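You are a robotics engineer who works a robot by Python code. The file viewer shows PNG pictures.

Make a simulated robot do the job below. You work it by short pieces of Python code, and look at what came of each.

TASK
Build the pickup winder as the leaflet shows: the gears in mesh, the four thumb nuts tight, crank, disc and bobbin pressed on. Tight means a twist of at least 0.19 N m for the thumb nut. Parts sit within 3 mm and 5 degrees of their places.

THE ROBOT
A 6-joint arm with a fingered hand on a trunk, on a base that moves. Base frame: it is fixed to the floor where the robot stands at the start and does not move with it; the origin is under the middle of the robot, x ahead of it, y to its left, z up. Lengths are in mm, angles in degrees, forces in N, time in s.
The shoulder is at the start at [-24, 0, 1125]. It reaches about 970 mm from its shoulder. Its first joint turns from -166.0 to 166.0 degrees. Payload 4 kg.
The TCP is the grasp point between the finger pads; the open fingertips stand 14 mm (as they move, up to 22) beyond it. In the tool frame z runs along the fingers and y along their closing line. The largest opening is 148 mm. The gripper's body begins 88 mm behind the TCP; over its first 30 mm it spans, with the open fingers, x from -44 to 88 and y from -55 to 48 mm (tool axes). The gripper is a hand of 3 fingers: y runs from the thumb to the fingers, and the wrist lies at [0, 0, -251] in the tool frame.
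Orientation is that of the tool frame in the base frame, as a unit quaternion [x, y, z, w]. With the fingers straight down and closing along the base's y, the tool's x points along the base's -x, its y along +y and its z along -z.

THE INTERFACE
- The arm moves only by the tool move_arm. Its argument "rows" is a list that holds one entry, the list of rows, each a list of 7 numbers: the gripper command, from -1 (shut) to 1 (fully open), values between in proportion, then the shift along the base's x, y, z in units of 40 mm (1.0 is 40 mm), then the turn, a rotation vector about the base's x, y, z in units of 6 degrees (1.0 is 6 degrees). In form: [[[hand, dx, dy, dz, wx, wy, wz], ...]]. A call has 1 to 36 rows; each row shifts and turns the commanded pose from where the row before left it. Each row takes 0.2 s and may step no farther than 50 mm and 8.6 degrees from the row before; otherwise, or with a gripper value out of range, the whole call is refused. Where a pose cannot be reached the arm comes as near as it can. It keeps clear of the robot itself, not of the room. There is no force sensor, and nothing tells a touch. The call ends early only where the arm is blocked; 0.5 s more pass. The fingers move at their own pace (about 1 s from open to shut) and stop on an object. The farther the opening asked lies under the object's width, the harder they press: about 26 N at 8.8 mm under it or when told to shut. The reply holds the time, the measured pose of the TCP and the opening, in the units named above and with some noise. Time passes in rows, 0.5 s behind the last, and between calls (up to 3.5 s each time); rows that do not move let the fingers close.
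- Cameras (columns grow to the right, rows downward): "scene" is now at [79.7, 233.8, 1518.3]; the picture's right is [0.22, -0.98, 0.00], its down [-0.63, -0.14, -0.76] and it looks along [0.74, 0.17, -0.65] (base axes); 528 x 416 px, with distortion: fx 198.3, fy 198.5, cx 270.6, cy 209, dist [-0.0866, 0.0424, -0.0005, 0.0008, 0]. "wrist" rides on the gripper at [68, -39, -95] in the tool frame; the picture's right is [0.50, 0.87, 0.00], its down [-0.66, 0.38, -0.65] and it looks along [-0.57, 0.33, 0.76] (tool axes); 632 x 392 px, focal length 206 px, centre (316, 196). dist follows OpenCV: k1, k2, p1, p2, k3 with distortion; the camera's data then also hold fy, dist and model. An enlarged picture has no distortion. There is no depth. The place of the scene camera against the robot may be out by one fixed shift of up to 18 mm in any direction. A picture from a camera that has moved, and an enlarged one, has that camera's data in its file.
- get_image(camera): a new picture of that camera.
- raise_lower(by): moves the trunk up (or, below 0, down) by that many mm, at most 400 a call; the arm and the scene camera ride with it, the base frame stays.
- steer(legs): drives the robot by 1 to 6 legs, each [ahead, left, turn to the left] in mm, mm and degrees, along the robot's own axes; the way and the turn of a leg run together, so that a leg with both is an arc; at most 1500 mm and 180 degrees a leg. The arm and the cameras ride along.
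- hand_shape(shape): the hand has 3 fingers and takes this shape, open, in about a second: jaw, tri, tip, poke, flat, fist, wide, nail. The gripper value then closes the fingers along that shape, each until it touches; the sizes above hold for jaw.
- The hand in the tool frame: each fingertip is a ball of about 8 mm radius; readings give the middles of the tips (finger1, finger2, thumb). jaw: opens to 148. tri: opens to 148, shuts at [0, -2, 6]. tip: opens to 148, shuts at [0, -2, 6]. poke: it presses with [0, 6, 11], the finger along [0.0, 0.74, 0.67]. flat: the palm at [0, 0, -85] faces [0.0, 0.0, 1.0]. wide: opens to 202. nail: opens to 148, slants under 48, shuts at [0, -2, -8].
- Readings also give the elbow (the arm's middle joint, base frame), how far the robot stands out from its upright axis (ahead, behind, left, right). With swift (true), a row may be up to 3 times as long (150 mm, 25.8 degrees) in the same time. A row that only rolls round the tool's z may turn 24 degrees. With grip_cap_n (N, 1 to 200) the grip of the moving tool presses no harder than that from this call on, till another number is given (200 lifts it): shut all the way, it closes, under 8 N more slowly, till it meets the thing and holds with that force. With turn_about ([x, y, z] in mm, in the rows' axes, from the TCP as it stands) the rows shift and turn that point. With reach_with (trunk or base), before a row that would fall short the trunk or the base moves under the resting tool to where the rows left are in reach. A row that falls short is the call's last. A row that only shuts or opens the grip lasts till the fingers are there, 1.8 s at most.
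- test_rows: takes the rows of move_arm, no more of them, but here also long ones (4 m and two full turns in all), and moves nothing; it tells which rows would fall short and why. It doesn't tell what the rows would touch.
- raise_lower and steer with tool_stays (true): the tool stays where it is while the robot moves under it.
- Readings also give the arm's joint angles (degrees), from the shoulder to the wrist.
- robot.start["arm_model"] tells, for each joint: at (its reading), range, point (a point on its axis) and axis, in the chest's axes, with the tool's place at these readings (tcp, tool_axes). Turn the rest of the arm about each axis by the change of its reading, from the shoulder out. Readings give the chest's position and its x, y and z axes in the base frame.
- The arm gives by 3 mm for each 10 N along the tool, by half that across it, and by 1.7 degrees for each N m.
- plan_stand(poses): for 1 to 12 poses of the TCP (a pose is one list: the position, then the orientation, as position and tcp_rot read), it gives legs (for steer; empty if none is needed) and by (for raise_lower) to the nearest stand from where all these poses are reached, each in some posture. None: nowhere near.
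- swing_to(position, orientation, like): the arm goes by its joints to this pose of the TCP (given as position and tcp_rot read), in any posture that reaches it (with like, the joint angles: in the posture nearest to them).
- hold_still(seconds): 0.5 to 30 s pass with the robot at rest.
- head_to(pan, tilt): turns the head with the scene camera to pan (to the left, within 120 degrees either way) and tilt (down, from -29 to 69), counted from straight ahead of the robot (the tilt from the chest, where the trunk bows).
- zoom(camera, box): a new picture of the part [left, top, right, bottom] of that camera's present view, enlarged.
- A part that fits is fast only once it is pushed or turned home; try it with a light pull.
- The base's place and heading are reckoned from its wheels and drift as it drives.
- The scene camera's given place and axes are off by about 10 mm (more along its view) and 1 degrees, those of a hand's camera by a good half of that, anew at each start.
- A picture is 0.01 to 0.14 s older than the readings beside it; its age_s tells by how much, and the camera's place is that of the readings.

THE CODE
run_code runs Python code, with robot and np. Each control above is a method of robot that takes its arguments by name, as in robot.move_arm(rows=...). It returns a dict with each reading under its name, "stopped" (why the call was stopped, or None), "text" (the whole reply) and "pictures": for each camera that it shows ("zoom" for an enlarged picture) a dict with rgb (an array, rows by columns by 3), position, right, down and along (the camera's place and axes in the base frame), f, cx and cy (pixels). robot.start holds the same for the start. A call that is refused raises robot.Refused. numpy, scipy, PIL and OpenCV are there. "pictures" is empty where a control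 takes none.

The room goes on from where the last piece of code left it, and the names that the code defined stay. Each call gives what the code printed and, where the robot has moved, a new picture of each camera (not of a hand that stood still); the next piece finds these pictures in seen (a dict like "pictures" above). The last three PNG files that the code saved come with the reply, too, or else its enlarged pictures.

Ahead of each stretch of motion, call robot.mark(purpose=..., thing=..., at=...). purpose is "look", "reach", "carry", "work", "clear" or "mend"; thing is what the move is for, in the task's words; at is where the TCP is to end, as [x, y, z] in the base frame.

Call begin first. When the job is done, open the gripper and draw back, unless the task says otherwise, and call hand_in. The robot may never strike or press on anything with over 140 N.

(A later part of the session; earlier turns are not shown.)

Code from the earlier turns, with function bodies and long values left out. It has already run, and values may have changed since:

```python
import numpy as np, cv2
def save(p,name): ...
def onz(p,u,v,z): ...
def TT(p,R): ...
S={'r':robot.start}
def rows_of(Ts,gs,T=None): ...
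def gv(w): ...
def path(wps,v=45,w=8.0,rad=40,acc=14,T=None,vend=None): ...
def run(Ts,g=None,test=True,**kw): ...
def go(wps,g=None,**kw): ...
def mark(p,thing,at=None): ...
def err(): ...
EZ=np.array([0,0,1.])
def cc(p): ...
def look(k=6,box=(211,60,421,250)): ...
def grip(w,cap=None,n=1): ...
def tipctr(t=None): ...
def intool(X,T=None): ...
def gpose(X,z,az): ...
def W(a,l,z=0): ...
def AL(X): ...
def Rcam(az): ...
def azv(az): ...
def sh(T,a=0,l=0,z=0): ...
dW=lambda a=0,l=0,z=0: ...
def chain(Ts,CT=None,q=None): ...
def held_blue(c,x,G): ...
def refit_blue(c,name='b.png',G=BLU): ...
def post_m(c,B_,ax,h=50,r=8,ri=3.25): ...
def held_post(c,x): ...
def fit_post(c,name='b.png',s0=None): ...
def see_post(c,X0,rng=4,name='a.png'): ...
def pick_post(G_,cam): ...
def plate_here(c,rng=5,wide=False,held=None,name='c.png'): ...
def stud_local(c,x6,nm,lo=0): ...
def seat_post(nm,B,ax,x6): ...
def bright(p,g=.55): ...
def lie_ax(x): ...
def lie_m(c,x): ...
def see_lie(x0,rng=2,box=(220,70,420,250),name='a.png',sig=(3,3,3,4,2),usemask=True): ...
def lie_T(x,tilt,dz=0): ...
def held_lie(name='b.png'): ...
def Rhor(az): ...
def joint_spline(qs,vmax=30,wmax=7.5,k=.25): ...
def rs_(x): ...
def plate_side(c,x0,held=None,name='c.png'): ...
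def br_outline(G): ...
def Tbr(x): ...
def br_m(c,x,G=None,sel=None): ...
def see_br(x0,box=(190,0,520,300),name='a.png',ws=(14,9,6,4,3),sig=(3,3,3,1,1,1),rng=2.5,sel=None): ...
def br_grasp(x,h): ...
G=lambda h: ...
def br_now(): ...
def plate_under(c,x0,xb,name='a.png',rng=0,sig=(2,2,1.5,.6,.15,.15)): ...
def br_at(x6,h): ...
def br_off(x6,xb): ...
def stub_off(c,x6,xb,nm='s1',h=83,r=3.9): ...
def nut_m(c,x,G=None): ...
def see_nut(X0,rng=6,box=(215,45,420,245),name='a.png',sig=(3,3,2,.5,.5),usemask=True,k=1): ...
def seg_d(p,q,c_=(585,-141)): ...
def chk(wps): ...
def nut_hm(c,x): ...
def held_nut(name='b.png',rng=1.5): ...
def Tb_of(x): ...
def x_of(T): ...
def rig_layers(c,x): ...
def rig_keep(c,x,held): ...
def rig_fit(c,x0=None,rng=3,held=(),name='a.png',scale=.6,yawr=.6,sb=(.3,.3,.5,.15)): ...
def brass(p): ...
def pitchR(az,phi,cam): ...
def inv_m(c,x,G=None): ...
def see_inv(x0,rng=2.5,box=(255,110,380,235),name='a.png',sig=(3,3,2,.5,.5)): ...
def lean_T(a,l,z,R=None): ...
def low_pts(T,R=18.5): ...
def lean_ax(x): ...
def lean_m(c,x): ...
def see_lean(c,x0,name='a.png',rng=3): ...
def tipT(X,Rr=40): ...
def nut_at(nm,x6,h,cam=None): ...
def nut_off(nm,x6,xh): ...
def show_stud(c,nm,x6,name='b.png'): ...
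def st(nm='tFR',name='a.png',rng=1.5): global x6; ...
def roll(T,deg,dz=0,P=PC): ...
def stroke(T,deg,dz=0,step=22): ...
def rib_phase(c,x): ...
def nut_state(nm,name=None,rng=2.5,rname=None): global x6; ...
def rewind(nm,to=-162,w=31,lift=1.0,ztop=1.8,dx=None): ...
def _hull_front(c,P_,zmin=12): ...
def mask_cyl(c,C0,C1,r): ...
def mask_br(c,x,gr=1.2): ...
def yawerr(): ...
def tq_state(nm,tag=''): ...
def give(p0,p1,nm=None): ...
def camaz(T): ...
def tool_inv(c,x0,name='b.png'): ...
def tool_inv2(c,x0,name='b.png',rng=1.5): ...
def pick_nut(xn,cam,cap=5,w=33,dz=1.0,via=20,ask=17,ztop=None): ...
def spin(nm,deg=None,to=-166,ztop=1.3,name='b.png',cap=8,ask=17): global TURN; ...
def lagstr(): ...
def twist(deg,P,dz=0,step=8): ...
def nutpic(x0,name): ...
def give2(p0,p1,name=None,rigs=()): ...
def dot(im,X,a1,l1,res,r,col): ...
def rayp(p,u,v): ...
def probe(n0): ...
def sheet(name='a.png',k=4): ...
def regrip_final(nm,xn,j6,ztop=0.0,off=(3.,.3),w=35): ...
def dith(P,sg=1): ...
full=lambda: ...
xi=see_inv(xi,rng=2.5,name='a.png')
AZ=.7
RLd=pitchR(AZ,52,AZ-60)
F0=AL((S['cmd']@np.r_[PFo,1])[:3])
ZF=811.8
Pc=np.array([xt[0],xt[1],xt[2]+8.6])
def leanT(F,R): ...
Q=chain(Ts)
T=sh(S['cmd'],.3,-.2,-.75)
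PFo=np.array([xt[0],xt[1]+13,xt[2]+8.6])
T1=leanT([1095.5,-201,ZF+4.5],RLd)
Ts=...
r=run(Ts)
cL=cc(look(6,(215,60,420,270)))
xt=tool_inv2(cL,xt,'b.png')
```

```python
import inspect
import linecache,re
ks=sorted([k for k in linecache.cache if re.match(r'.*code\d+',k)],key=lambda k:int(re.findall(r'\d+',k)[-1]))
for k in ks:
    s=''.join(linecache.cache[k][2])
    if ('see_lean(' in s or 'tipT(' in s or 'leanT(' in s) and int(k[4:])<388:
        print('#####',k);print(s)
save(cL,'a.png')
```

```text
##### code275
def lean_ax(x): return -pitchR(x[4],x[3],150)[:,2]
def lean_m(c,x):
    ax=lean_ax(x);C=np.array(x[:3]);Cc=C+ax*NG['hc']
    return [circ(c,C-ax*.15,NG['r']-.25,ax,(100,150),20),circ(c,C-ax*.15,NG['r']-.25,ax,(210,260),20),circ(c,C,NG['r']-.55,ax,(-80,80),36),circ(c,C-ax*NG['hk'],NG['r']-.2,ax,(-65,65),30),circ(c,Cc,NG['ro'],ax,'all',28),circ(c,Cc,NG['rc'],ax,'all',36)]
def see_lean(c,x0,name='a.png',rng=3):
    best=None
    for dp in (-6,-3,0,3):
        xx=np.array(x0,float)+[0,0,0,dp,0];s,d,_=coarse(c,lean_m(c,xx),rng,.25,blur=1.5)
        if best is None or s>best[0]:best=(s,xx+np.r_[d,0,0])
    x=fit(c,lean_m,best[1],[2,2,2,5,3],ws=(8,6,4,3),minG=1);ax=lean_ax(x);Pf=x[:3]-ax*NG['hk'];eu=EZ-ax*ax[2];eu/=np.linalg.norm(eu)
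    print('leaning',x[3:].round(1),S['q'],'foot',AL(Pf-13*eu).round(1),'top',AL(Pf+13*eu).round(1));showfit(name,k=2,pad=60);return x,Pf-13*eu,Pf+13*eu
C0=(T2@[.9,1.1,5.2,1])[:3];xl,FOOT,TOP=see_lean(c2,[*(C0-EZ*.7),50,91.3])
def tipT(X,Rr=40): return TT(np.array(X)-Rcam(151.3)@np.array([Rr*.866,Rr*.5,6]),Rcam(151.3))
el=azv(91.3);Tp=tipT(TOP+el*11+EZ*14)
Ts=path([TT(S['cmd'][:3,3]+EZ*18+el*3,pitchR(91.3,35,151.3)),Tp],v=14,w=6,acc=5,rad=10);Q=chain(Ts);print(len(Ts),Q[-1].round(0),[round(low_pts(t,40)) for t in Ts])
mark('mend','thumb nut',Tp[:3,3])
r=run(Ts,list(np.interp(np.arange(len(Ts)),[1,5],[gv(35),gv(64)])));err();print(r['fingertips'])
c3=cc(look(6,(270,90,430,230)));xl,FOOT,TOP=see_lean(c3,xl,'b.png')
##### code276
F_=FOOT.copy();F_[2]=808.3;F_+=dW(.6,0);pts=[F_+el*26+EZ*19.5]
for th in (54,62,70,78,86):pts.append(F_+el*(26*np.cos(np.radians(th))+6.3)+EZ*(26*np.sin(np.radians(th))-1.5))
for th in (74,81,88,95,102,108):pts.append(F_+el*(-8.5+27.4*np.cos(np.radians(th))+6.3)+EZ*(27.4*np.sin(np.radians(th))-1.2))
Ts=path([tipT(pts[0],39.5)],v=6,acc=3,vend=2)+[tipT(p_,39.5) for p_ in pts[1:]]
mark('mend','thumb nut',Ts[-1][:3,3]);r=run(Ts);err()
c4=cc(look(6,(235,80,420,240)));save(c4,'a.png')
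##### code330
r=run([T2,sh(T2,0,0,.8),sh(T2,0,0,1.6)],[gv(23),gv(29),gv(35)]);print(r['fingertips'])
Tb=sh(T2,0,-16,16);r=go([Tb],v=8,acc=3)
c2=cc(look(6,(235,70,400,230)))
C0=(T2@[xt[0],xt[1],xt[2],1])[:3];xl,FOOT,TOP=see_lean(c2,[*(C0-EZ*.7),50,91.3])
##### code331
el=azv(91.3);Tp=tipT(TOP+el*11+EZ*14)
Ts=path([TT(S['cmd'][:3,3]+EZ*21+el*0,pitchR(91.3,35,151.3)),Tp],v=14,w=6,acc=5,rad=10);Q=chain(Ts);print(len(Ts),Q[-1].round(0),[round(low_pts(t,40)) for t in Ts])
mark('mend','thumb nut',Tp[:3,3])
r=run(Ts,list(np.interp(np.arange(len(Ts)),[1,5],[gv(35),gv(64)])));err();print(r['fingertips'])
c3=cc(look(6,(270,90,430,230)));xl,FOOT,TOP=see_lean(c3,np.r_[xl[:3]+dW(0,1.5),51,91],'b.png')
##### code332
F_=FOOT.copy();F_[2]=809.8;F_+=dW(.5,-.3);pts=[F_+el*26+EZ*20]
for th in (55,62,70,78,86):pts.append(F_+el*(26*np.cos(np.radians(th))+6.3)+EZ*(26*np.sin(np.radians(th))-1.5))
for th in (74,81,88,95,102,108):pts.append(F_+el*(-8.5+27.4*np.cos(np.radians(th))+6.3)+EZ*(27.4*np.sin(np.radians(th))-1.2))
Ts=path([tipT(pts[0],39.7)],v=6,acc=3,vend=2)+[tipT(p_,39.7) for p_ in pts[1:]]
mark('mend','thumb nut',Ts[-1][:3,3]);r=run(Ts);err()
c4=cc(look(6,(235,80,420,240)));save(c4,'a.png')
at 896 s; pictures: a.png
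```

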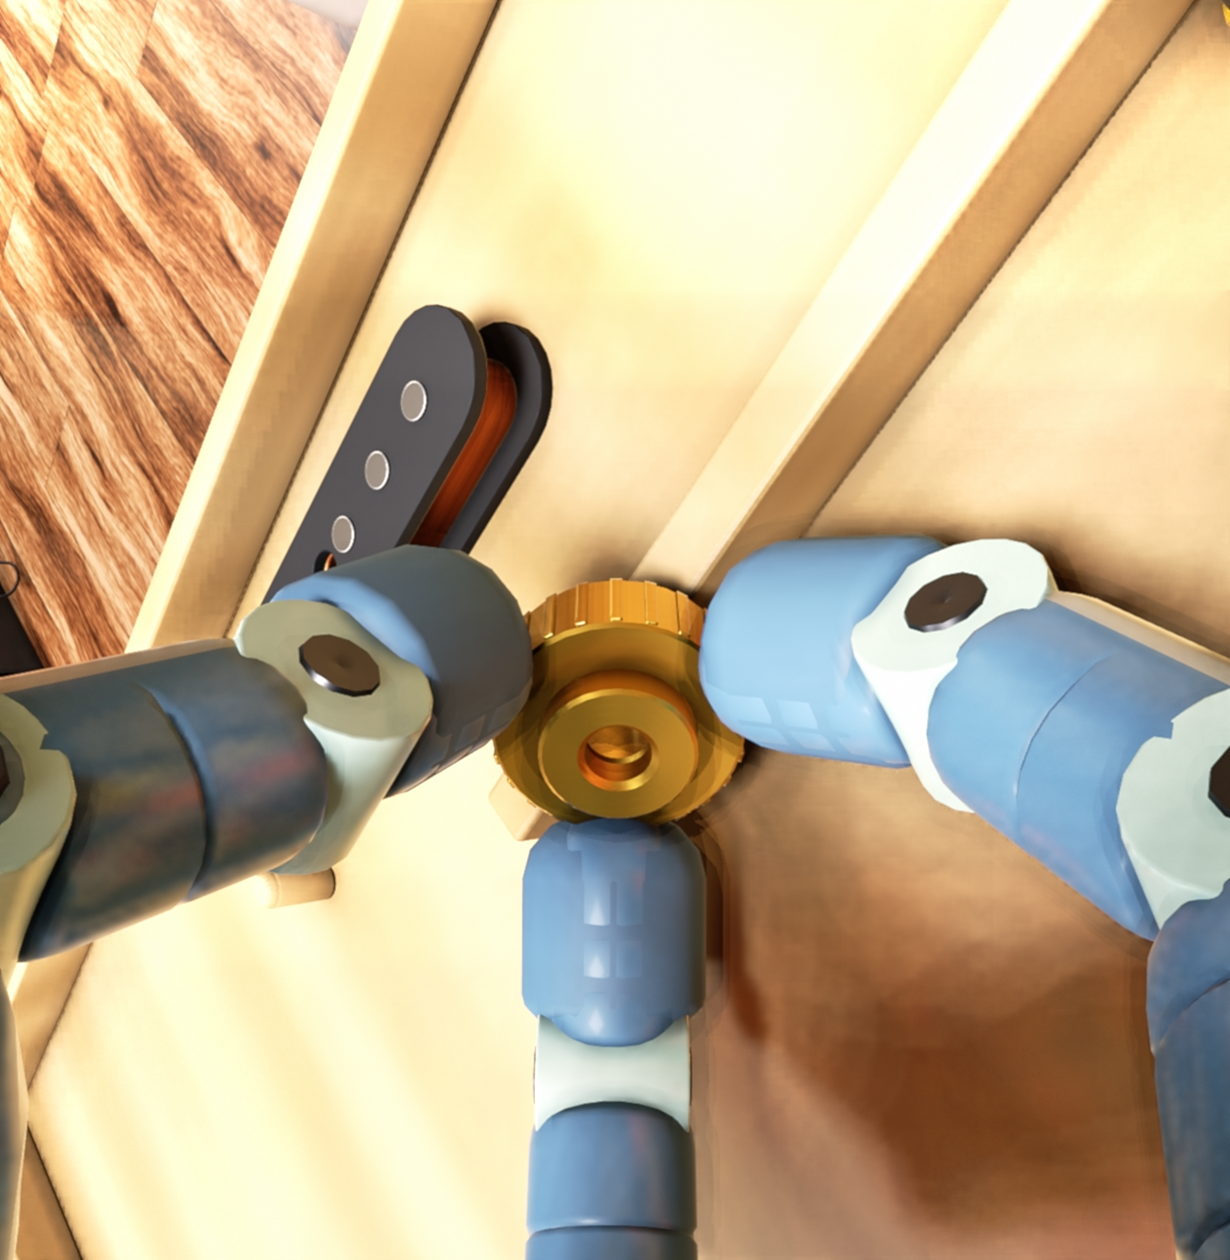

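```python
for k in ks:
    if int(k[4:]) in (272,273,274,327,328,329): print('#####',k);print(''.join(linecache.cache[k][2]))
print(xt)
for zf in (808,810,812,814):
    print(zf,[AL(onz(cL,u,v,zf)).round(1) for u,v in[(1190,5),(810,535)]],[AL(onz(cL,u,v,zf+13.6)).round(1) for u,v in[(1075,5),(700,585)]],[AL(onz(cL,u,v,zf)).round(1) for u,v in[(497,5),(265,590)]])
print(AL(cL['position']),AL((S['cmd']@np.r_[PFo,1])[:3]))
```

```text
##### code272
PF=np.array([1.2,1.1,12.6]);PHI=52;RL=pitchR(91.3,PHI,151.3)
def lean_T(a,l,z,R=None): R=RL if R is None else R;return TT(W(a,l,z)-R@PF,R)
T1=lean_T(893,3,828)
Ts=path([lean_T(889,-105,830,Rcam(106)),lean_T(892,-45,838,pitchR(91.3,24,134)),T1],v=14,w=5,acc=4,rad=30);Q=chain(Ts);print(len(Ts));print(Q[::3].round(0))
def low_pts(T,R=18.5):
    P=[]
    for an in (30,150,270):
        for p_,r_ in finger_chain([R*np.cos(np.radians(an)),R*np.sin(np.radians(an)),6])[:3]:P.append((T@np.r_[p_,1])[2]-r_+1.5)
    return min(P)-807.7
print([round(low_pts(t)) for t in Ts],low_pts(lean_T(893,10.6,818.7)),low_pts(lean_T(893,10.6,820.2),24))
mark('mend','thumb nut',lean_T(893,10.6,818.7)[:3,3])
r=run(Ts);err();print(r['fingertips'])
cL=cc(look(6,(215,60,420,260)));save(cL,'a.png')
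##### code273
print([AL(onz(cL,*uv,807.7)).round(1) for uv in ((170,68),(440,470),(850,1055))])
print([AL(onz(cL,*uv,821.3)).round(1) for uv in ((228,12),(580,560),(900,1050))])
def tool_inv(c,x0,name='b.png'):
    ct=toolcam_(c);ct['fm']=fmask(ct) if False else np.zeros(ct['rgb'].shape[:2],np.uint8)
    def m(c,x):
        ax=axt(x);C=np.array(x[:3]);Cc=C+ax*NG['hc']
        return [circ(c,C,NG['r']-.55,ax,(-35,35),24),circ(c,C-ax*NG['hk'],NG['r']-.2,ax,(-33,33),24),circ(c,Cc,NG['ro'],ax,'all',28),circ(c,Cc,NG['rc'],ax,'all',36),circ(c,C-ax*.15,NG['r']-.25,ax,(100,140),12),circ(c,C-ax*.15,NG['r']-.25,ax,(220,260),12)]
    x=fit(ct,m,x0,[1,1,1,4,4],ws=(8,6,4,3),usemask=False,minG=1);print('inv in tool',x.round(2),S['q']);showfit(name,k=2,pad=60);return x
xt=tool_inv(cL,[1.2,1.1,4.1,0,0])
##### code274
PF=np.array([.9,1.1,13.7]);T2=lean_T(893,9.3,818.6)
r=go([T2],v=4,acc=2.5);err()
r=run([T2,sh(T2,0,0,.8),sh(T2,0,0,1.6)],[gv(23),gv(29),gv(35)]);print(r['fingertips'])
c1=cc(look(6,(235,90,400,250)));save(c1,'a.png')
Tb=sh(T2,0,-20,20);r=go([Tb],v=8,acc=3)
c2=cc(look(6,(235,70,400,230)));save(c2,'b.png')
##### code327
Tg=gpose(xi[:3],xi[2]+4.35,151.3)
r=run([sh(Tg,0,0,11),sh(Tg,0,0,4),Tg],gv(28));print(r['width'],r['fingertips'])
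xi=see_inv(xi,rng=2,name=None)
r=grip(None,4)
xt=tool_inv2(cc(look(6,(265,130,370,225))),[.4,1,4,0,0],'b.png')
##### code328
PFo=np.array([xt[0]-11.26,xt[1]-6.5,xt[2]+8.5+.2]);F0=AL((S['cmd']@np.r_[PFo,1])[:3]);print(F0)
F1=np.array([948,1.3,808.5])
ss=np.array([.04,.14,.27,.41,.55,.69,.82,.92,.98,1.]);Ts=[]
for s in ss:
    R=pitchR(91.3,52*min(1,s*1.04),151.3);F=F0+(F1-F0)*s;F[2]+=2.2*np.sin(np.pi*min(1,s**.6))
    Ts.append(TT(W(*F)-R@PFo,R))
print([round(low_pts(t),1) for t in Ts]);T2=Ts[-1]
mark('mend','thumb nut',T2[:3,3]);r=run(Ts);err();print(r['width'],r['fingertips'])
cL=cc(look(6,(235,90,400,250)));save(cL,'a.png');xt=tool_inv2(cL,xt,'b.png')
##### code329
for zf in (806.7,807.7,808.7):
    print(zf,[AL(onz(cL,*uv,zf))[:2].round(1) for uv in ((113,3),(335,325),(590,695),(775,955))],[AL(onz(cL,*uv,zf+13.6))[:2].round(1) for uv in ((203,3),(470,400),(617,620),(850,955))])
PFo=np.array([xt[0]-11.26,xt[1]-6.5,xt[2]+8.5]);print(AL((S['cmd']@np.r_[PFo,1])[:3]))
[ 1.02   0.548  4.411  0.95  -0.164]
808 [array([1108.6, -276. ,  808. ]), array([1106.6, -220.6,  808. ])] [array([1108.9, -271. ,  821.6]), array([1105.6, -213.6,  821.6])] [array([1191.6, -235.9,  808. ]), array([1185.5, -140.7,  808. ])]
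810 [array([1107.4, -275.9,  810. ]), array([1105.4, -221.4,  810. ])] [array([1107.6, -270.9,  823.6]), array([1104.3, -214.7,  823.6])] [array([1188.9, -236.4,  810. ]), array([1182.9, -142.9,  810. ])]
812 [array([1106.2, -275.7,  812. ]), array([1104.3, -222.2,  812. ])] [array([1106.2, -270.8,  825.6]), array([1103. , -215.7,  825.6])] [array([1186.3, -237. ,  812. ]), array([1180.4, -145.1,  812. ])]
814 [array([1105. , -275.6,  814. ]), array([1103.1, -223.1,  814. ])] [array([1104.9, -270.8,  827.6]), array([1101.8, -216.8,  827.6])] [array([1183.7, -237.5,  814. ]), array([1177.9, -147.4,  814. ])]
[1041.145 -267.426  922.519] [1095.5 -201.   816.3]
at 896 s; pictures: none, as the robot has not moved
```

```python
print(xi,F0)
PFo=np.array([xt[0],xt[1]+13,xt[2]+8.6])
T2=leanT([1092.6,-201,812.2],RLd)
mark('mend','thumb nut',T2[:3,3])
r=go([T2],v=3.5,acc=2.5);err()
c1=cc(look(6,(215,60,420,270)));save(c1,'a.png');xt2=tool_inv2(c1,xt,'b.png')
for zf in (810,812):
    print(zf,AL(c1['position']))
```

```text
[1055.961  358.789  821.735    0.029   -0.594] [1142.899 -236.558  811.826]
cam-cmd [-0.14 -1.72 -3.73] [-0.48  0.32 -0.26] read-cmd [-0.3 -2.7 -4.7] w 21.4 q [-62.   61.3  79.2 -88.5  50.1 -47.7] t 897.1
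inv in tool [ 0.96  0.6   4.53  0.9  -0.42] n=100 in=0.64 med=0.59
810 [1038.28  -267.157  918.582]
812 [1038.28  -267.157  918.582]
at 897 s; pictures: scene, wrist, a.png, b.png
```

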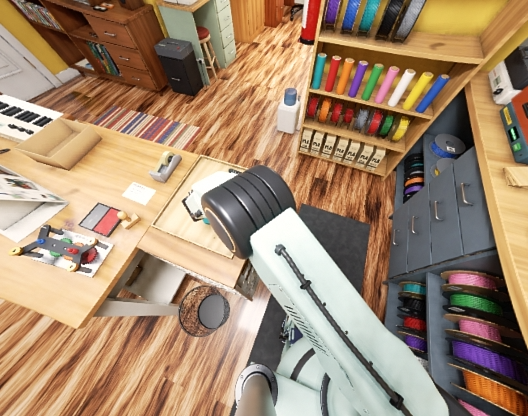

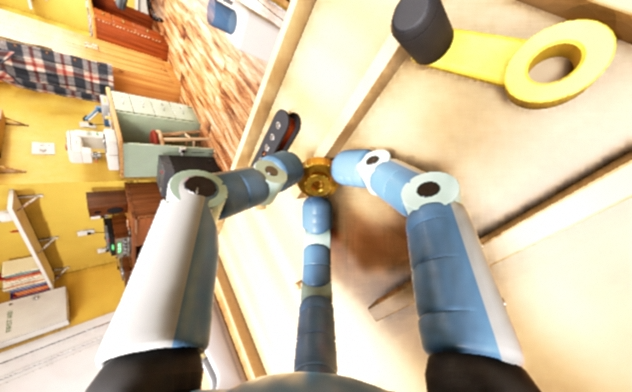

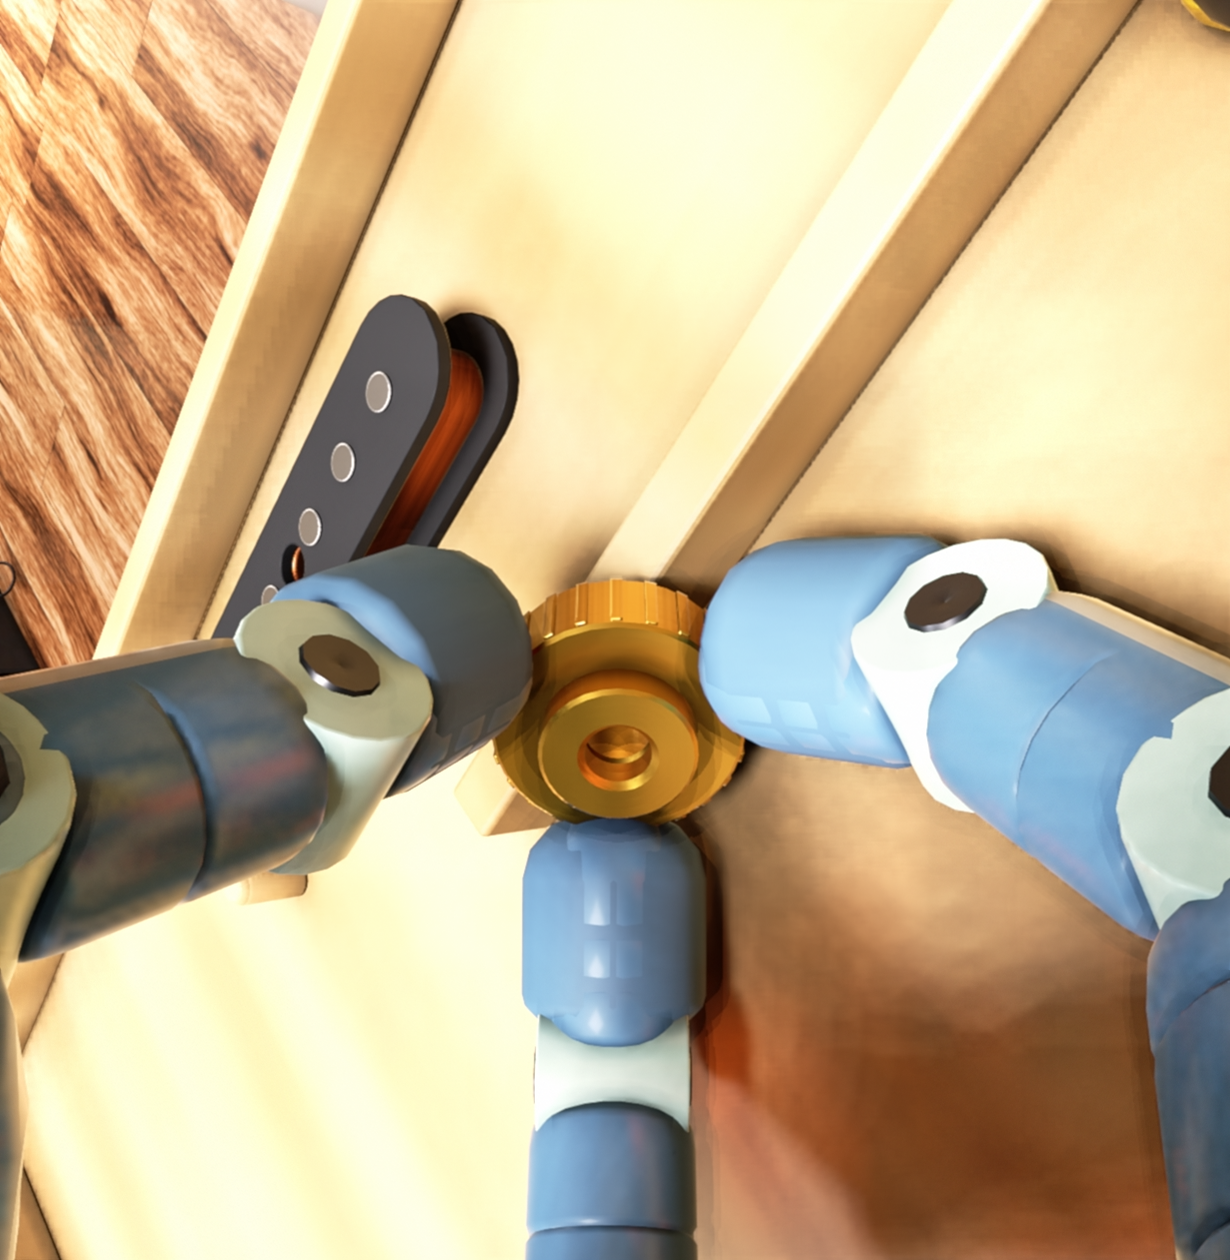

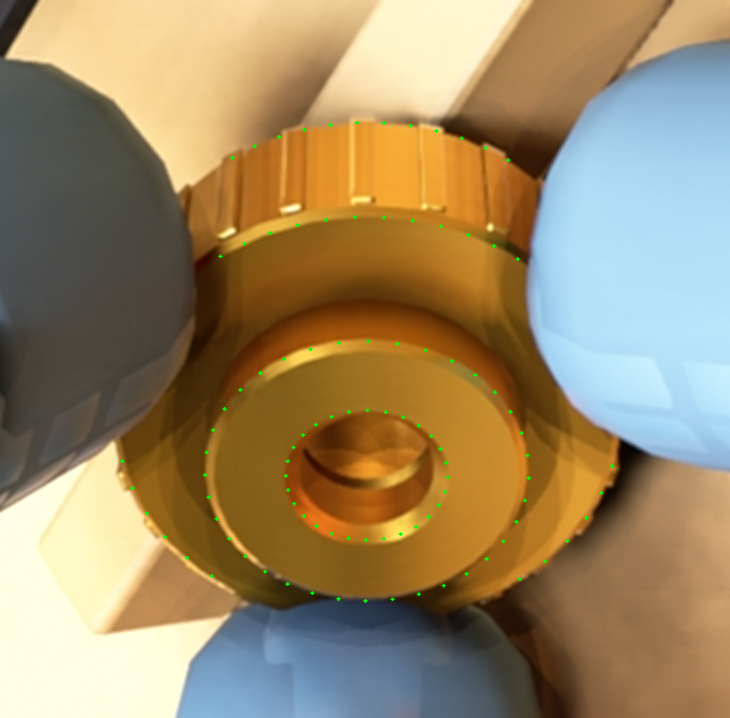

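```python
for zf in (808,810,812):
    print(zf,[AL(onz(c1,u,v,zf)).round(1) for u,v in[(1137,5),(752,548),(555,822)]],[AL(onz(c1,u,v,zf+13.6)).round(1) for u,v in[(1040,5),(660,572),(487,834)]])
```

```text
808 [array([1107.5, -273.5,  808. ]), array([1106.2, -216. ,  808. ]), array([1105.6, -170. ,  808. ])] [array([1106.1, -269.3,  821.6]), array([1105.1, -212.8,  821.6]), array([1104.1, -171.7,  821.6])]
810 [array([1106.2, -273.4,  810. ]), array([1105. , -216.9,  810. ]), array([1104.4, -171.8,  810. ])] [array([1104.7, -269.2,  823.6]), array([1103.7, -213.9,  823.6]), array([1102.7, -173.7,  823.6])]
812 [array([1105. , -273.3,  812. ]), array([1103.8, -217.8,  812. ]), array([1103.2, -173.5,  812. ])] [array([1103.3, -269.2,  825.6]), array([1102.3, -215. ,  825.6]), array([1101.4, -175.6,  825.6])]
at 897 s; pictures: none, as the robot has not moved
```

```python
r=run([T2,sh(T2,0,0,.8),sh(T2,0,0,1.6)],[gv(23),gv(29),gv(35)]);print(r['fingertips'])
Tb=sh(T2,-16,0,16);r=go([Tb],v=8,acc=3)
c2=cc(look(6,(235,70,400,230)));save(c2,'b.png')
C0=(T2@[xt[0],xt[1],xt[2],1])[:3];xl,FOOT,TOP=see_lean(c2,[*(C0-EZ*.7),50,AZ+2])
```

```text
[[22.2, 12.8, 6.0], [-22.1, 12.3, 6.0], [-0.2, -25.6, 6.6]]
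leaning [48.6  1.2] n=113 in=0.79 med=0.42 foot [1093.1 -201.8  810.9] top [1110.3 -201.5  830.4]
at 900 s; pictures: scene, wrist, b.png, a.png
```

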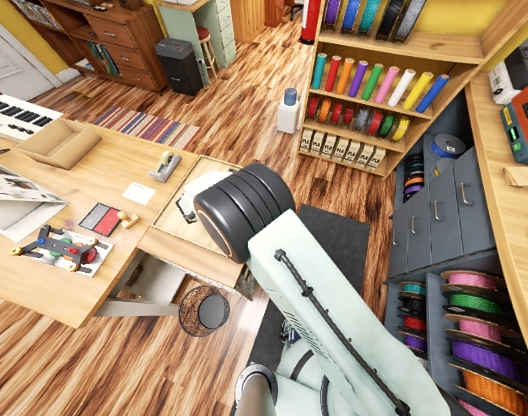

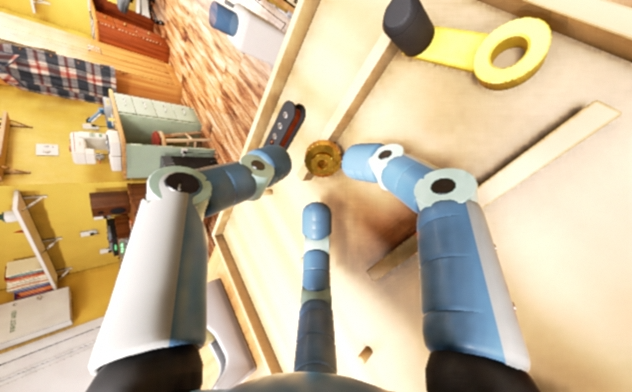

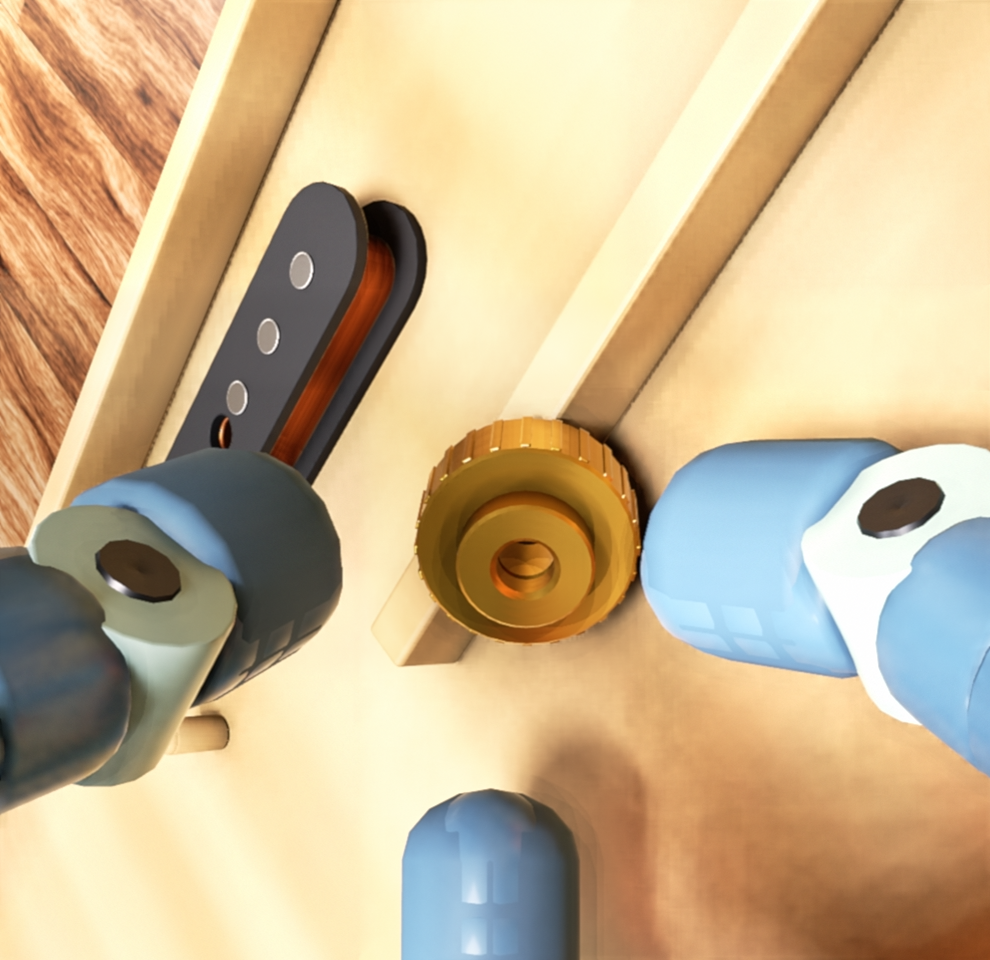

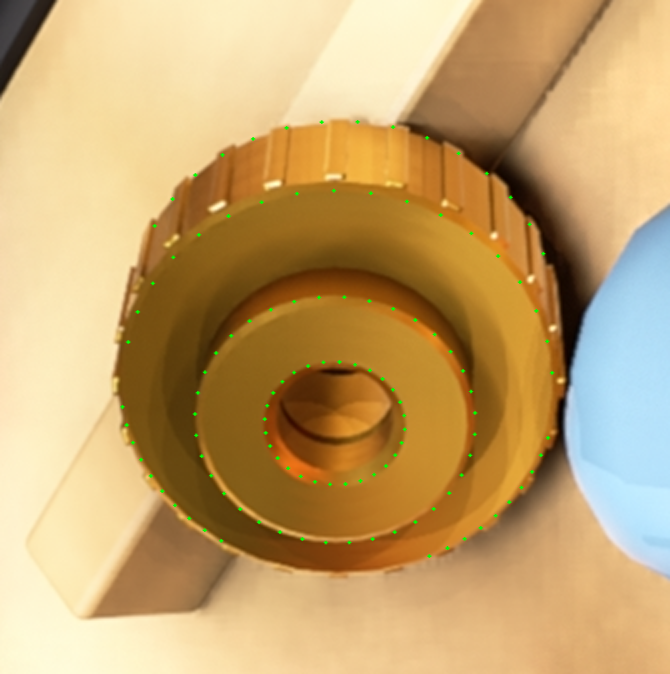

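```python
AZ=1.3;RC4=Rcam(AZ-60)
def tipTh(X,Rr=39.7): return TT(np.array(X)-RC4@np.array([0,-Rr,6]),RC4)
el=azv(AZ);print(RC4@np.array([0,-1,0]),el)
Tp=tipTh(TOP+el*11+EZ*14)
Ts=path([TT(S['cmd'][:3,3]+EZ*21,pitchR(AZ,35,AZ-60)),Tp],v=14,w=6,acc=5,rad=10);Q=chain(Ts);print(len(Ts),Q[-1].round(0),[round(low_pts(t,40)+807.7-811) for t in Ts])
mark('mend','thumb nut',Tp[:3,3])
r=run(Ts,list(np.interp(np.arange(len(Ts)),[1,5],[gv(35),gv(64)])));err();print(r['fingertips'])
c3=cc(look(6,(200,90,380,230)));save(c3,'a.png');xl,FOOT,TOP=see_lean(c3,xl,'b.png')
```

```text
[0.817 0.577 0.   ] [0.817 0.577 0.   ]
11 [ -49.   64.   47.   -7.   65. -128.    0.] [11, 17, 25, 28, 29, 29, 28, 27, 26, 26, 25]
cam-cmd [-0.43 -2.11 -3.46] [-0.73  0.07 -0.04] read-cmd [-0.9 -2.9 -3.5] w 63.6 q [ -49.3   64.1   46.6   -6.6   65.  -128.1] t 902.2
[[35.4, 19.4, 6.5], [-33.3, 20.0, 5.5], [-0.3, -40.5, 5.3]]
leaning [49.5  1.2] n=116 in=0.59 med=0.81 foot [1095.9 -200.8  812.7] top [1112.7 -200.4  832.5]
at 902 s; pictures: scene, wrist, a.png, b.png
```

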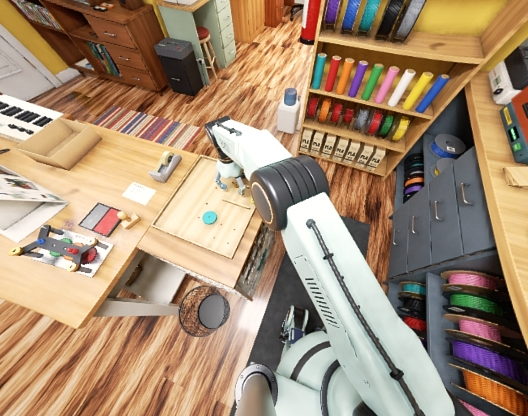

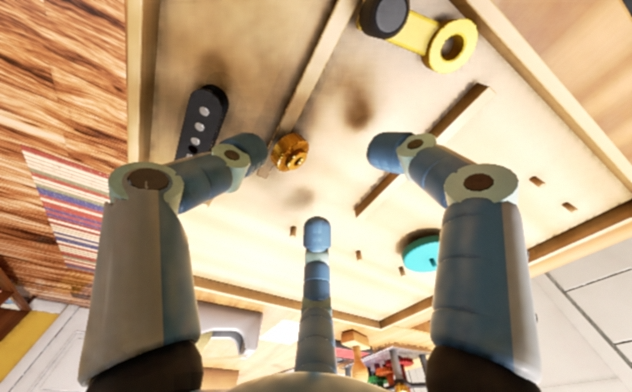

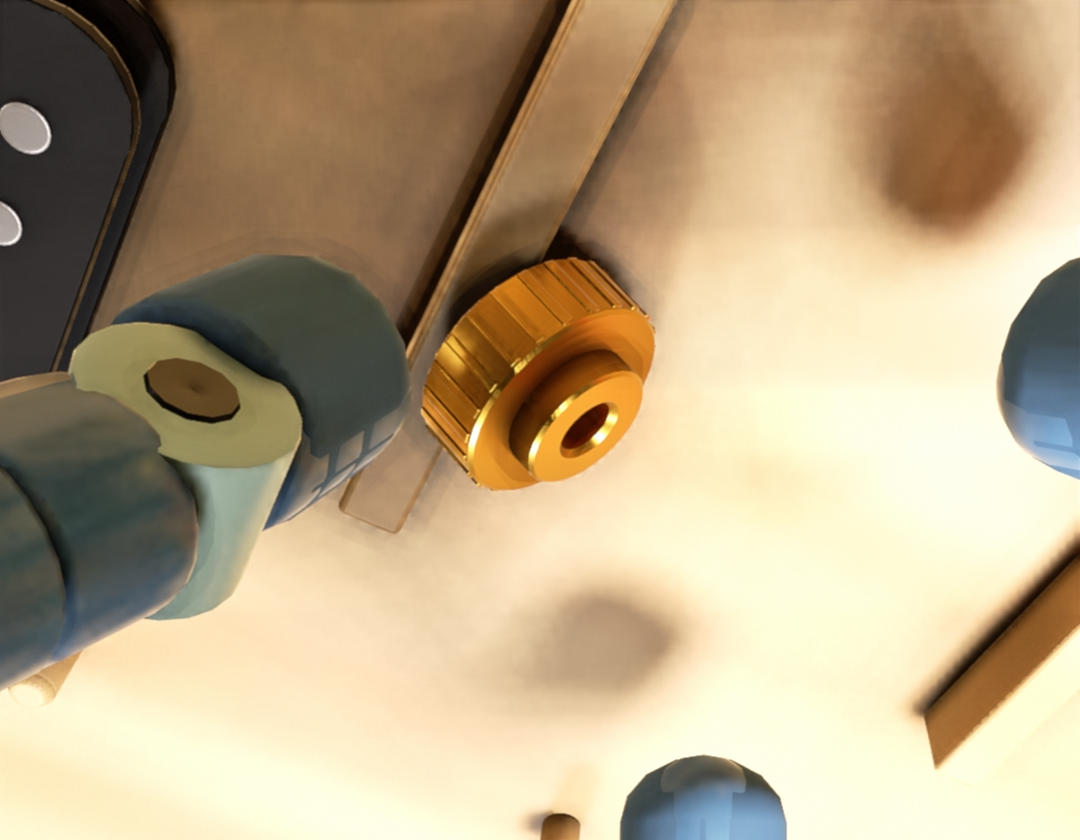

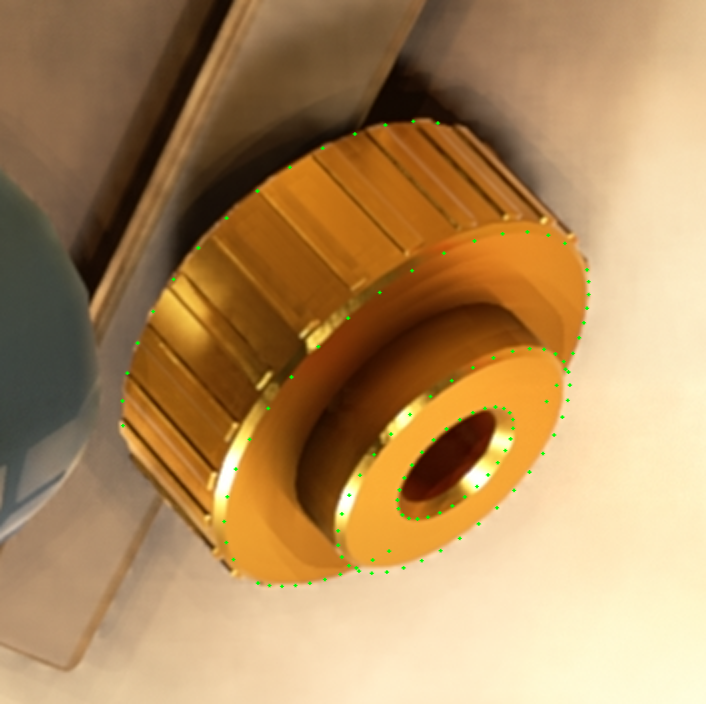

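```python
F_=FOOT.copy();F_[2]=812.7;F_+=dW(-.2,0);pts=[F_+el*26+EZ*20]
for th in (55,62,70,78,86):pts.append(F_+el*(26*np.cos(np.radians(th))+6.3)+EZ*(26*np.sin(np.radians(th))-1.5))
for th in (74,81,88,95,102,108):pts.append(F_+el*(-8.5+27.4*np.cos(np.radians(th))+6.3)+EZ*(27.4*np.sin(np.radians(th))-1.2))
Ts=path([tipTh(pts[0],40)],v=6,acc=3,vend=2)+[tipTh(p_,40) for p_ in pts[1:]]
mark('mend','thumb nut',Ts[-1][:3,3]);r=run(Ts);err()
c4=cc(look(6,(215,80,400,240)));save(c4,'a.png')
```

```text
cam-cmd [-1.21 -2.43 -4.01] [-0.66  0.1  -0.06] read-cmd [-0.6 -3.6 -3.1] w 63.9 q [ -51.7   60.1   56.8   -7.3   59.  -124.7] t 905.5
at 905 s; pictures: scene, wrist, a.png
```

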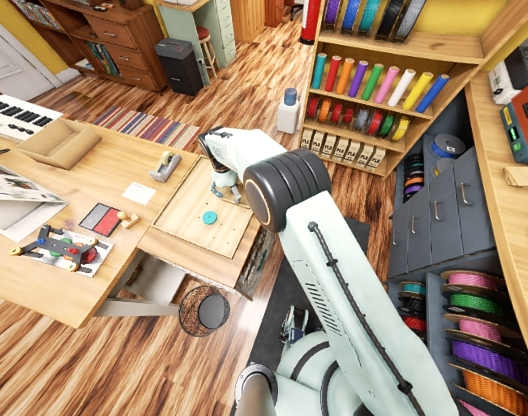

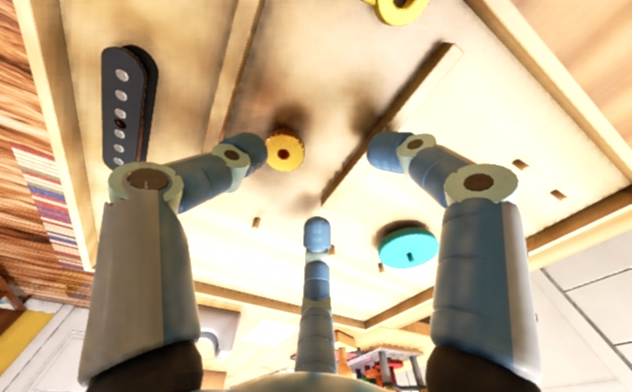

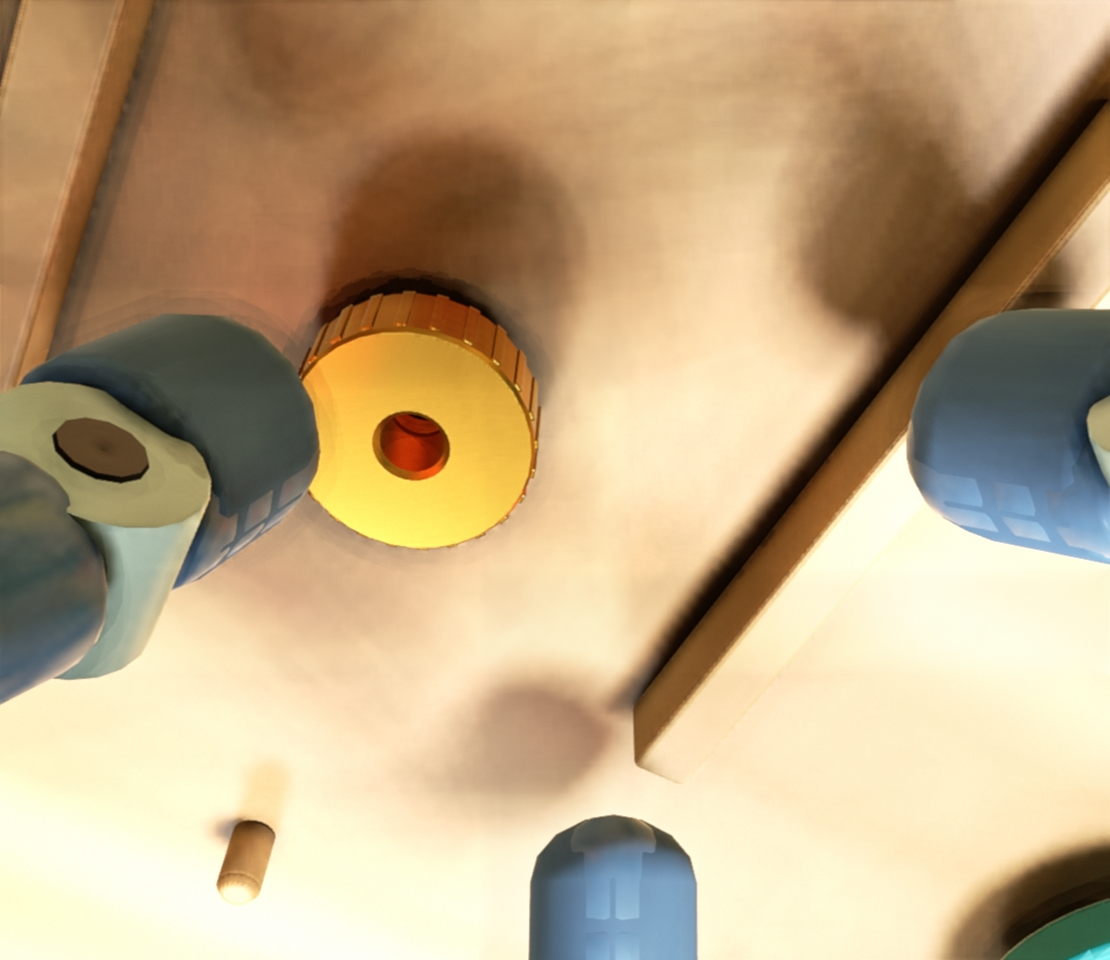

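```python
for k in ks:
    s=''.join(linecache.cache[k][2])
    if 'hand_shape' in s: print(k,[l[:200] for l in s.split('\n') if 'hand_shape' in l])
X0=onz(c4,412,446,824.6);print(AL(X0))
xn,c=see_nut(X0,3,box=(245,110,330,195),name='a.png',k=2,sig=(3,3,1.5,.5,.5))
print(S['r']['robot x, y, heading'],S['r']['text'][:1500])
```

```text
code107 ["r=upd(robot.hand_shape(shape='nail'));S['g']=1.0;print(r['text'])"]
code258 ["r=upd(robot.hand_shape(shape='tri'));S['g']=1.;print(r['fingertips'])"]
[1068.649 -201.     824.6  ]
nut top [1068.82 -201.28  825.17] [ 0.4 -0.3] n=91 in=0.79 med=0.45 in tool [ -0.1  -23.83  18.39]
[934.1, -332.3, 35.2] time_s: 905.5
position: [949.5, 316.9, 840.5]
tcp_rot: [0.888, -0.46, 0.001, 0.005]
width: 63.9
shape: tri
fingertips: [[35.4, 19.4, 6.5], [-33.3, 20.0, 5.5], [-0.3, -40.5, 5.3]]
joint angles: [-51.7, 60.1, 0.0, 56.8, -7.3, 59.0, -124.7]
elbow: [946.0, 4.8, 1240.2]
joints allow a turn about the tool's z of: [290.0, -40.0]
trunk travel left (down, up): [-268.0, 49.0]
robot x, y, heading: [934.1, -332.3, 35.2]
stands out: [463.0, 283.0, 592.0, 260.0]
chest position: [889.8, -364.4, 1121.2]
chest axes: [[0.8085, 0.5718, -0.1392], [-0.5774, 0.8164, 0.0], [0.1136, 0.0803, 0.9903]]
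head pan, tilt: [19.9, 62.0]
at 905 s; pictures: a.png
```

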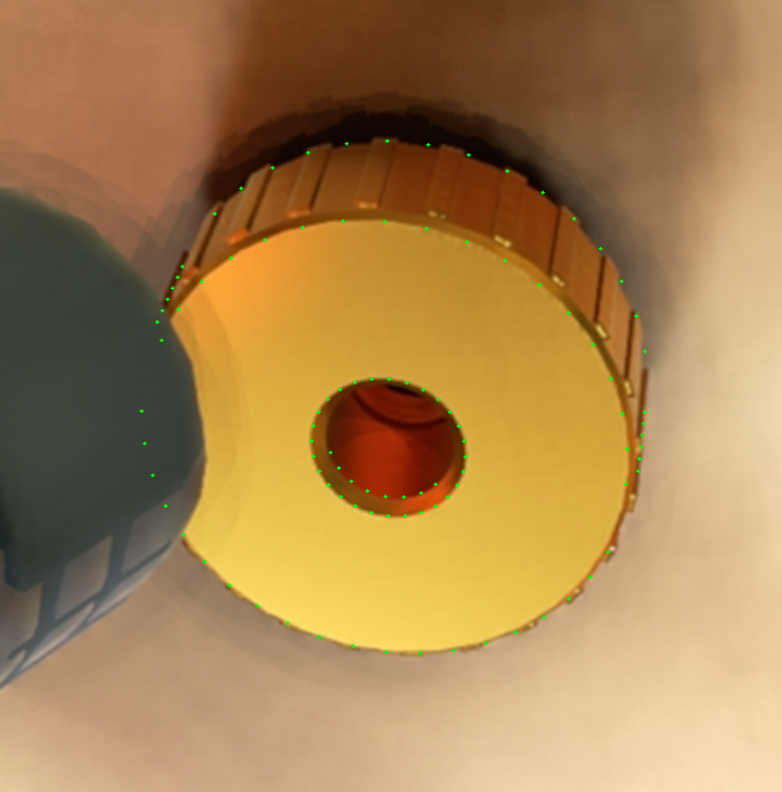

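```python
CAM=339;DZ=2.4
Tg=gpose(xn[:3],xn[2]+DZ,CAM);mark('reach','thumb nut',Tg[:3,3])
Ts=path([sh(Tg,0,0,17),Tg],v=12,acc=5,rad=5,w=8.3);print(len(Ts),chain(Ts)[-1].round(0),[AL(t[:3,3]).round(0).tolist() for t in Ts])
zs=np.array([t[2,3] for t in Ts]);d=np.array([np.linalg.norm(t[:2,3]-Tg[:2,3]) for t in Ts])
gs=[gv(float(np.clip(31+1.35*x-6,31,64))) for x in d];print([round((g+1)*74) for g in gs])
r=run(Ts,gs,grip_cap_n=4);err();print(r['fingertips'])
x,c=see_nut(np.r_[xn[:3],0,0],2.5,box=(245,110,390,245),name='a.png',k=2)
```

```text
8 [ -50.   64.   50.   -7.   61. -165.    0.] [[1047.0, -202.0, 844.0], [1051.0, -202.0, 844.0], [1056.0, -201.0, 844.0], [1061.0, -201.0, 844.0], [1066.0, -201.0, 844.0], [1069.0, -201.0, 840.0], [1069.0, -201.0, 832.0], [1069.0, -201.0, 828.0]]
[55, 49, 43, 36, 31, 31, 31, 31]
cam-cmd [-0.62 -2.28 -4.12] [-0.87 -0.39 -0.32] read-cmd [-0.5 -2.3 -3.8] w 31.3 q [ -50.1   65.    49.    -7.4   61.9 -163.9] t 907.4
[[21.3, 12.2, 6.3], [-19.4, 12.3, 6.0], [0.3, -23.5, 6.0]]
nut top [1069.21 -201.19  825.73] [ 0.5 -0.3] n=94 in=0.84 med=0.37 in tool [0.48 0.44 1.84]
at 907 s; pictures: scene, wrist, a.png
```

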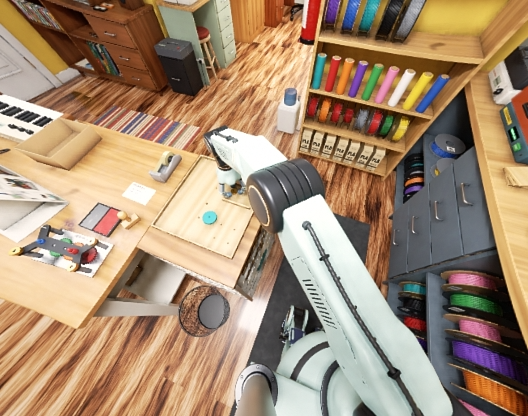

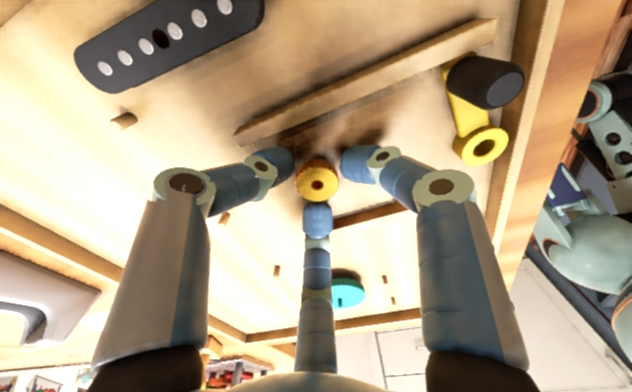

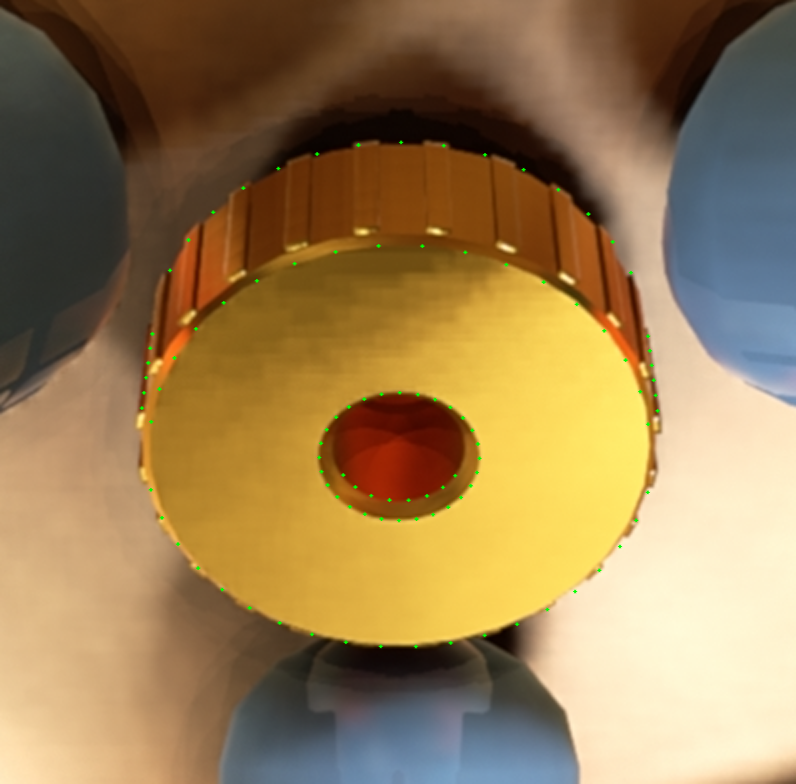

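```python
S['nutT']=np.r_[intool(x[:3]),0,0]
r=grip(None,4);xh=held_nut('a.png');print(tipctr(),rib_phase(S['fit'][0][0],xh))
```

```text
w 22.6 [[15.8, 9.2, 6.6], [-16.8, 10.1, 6.0], [-0.1, -19.2, 6.2]] t 908.5
held nut in tool [0.58 0.06 1.38] tilt [-0.5  1. ] n=76 in=0.87 med=0.25 [0.17 0.04 0.23 0.36 0.46] tips [-0.8 -0.2  6.3] 19.0
(array([-0.771, -0.173,  6.267]), np.float64(19.038490954902713)) 8.262922031772504
at 909 s; pictures: scene, wrist, a.png
```

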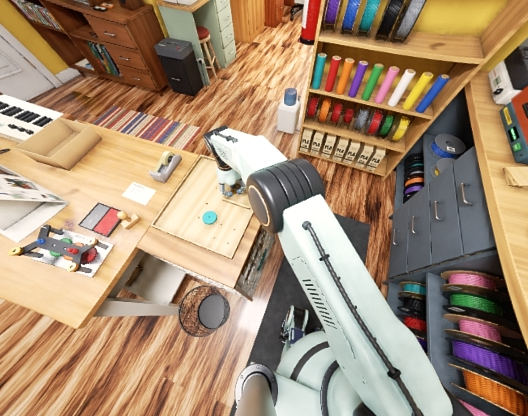

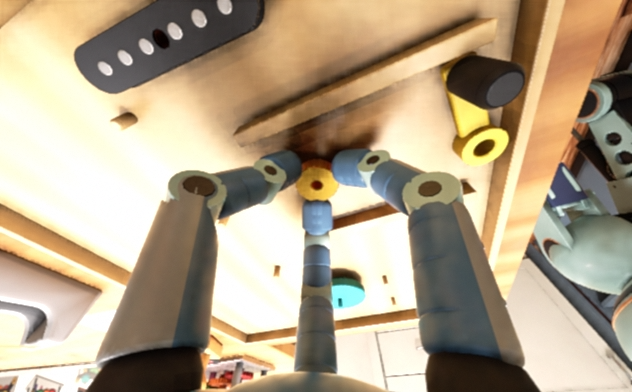

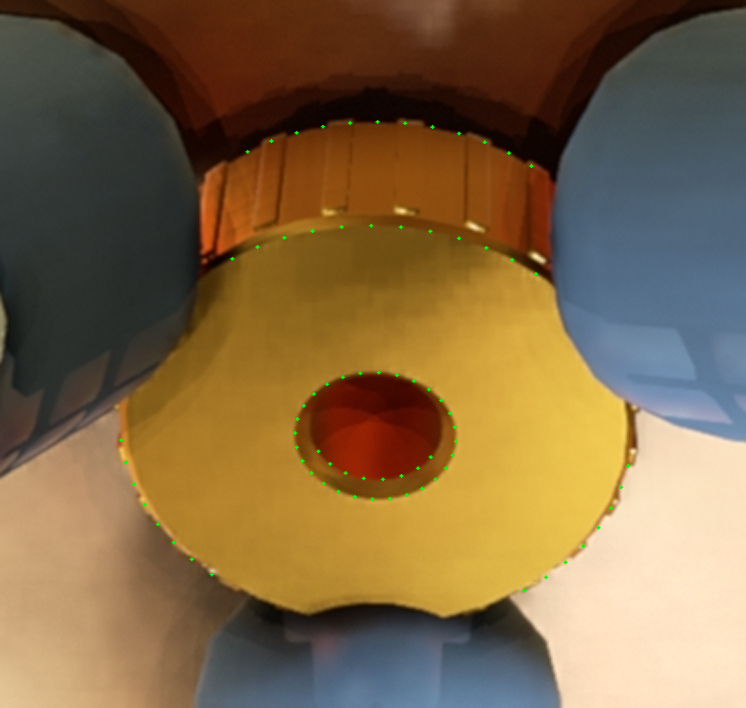

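```python
mark('carry','thumb nut',W(671,317,917));t0=S['nutT'].copy()
r=run([sh(Tg,0,0,3),sh(Tg,0,0,9),sh(Tg,0,0,16)]);print(r['width'],r['fingertips']);xh=held_nut()
```

```text
22.6 [[15.8, 9.2, 6.6], [-16.8, 8.6, 5.8], [-0.1, -19.2, 6.2]]
held nut in tool [0.38 0.26 1.63] tilt [0.5 0.8] n=76 in=0.87 med=0.31 [0.15 0.04 0.22 0.39 0.53] tips [-0.3 -0.4  6.2] 18.8
at 910 s; pictures: scene, wrist, b.png
```

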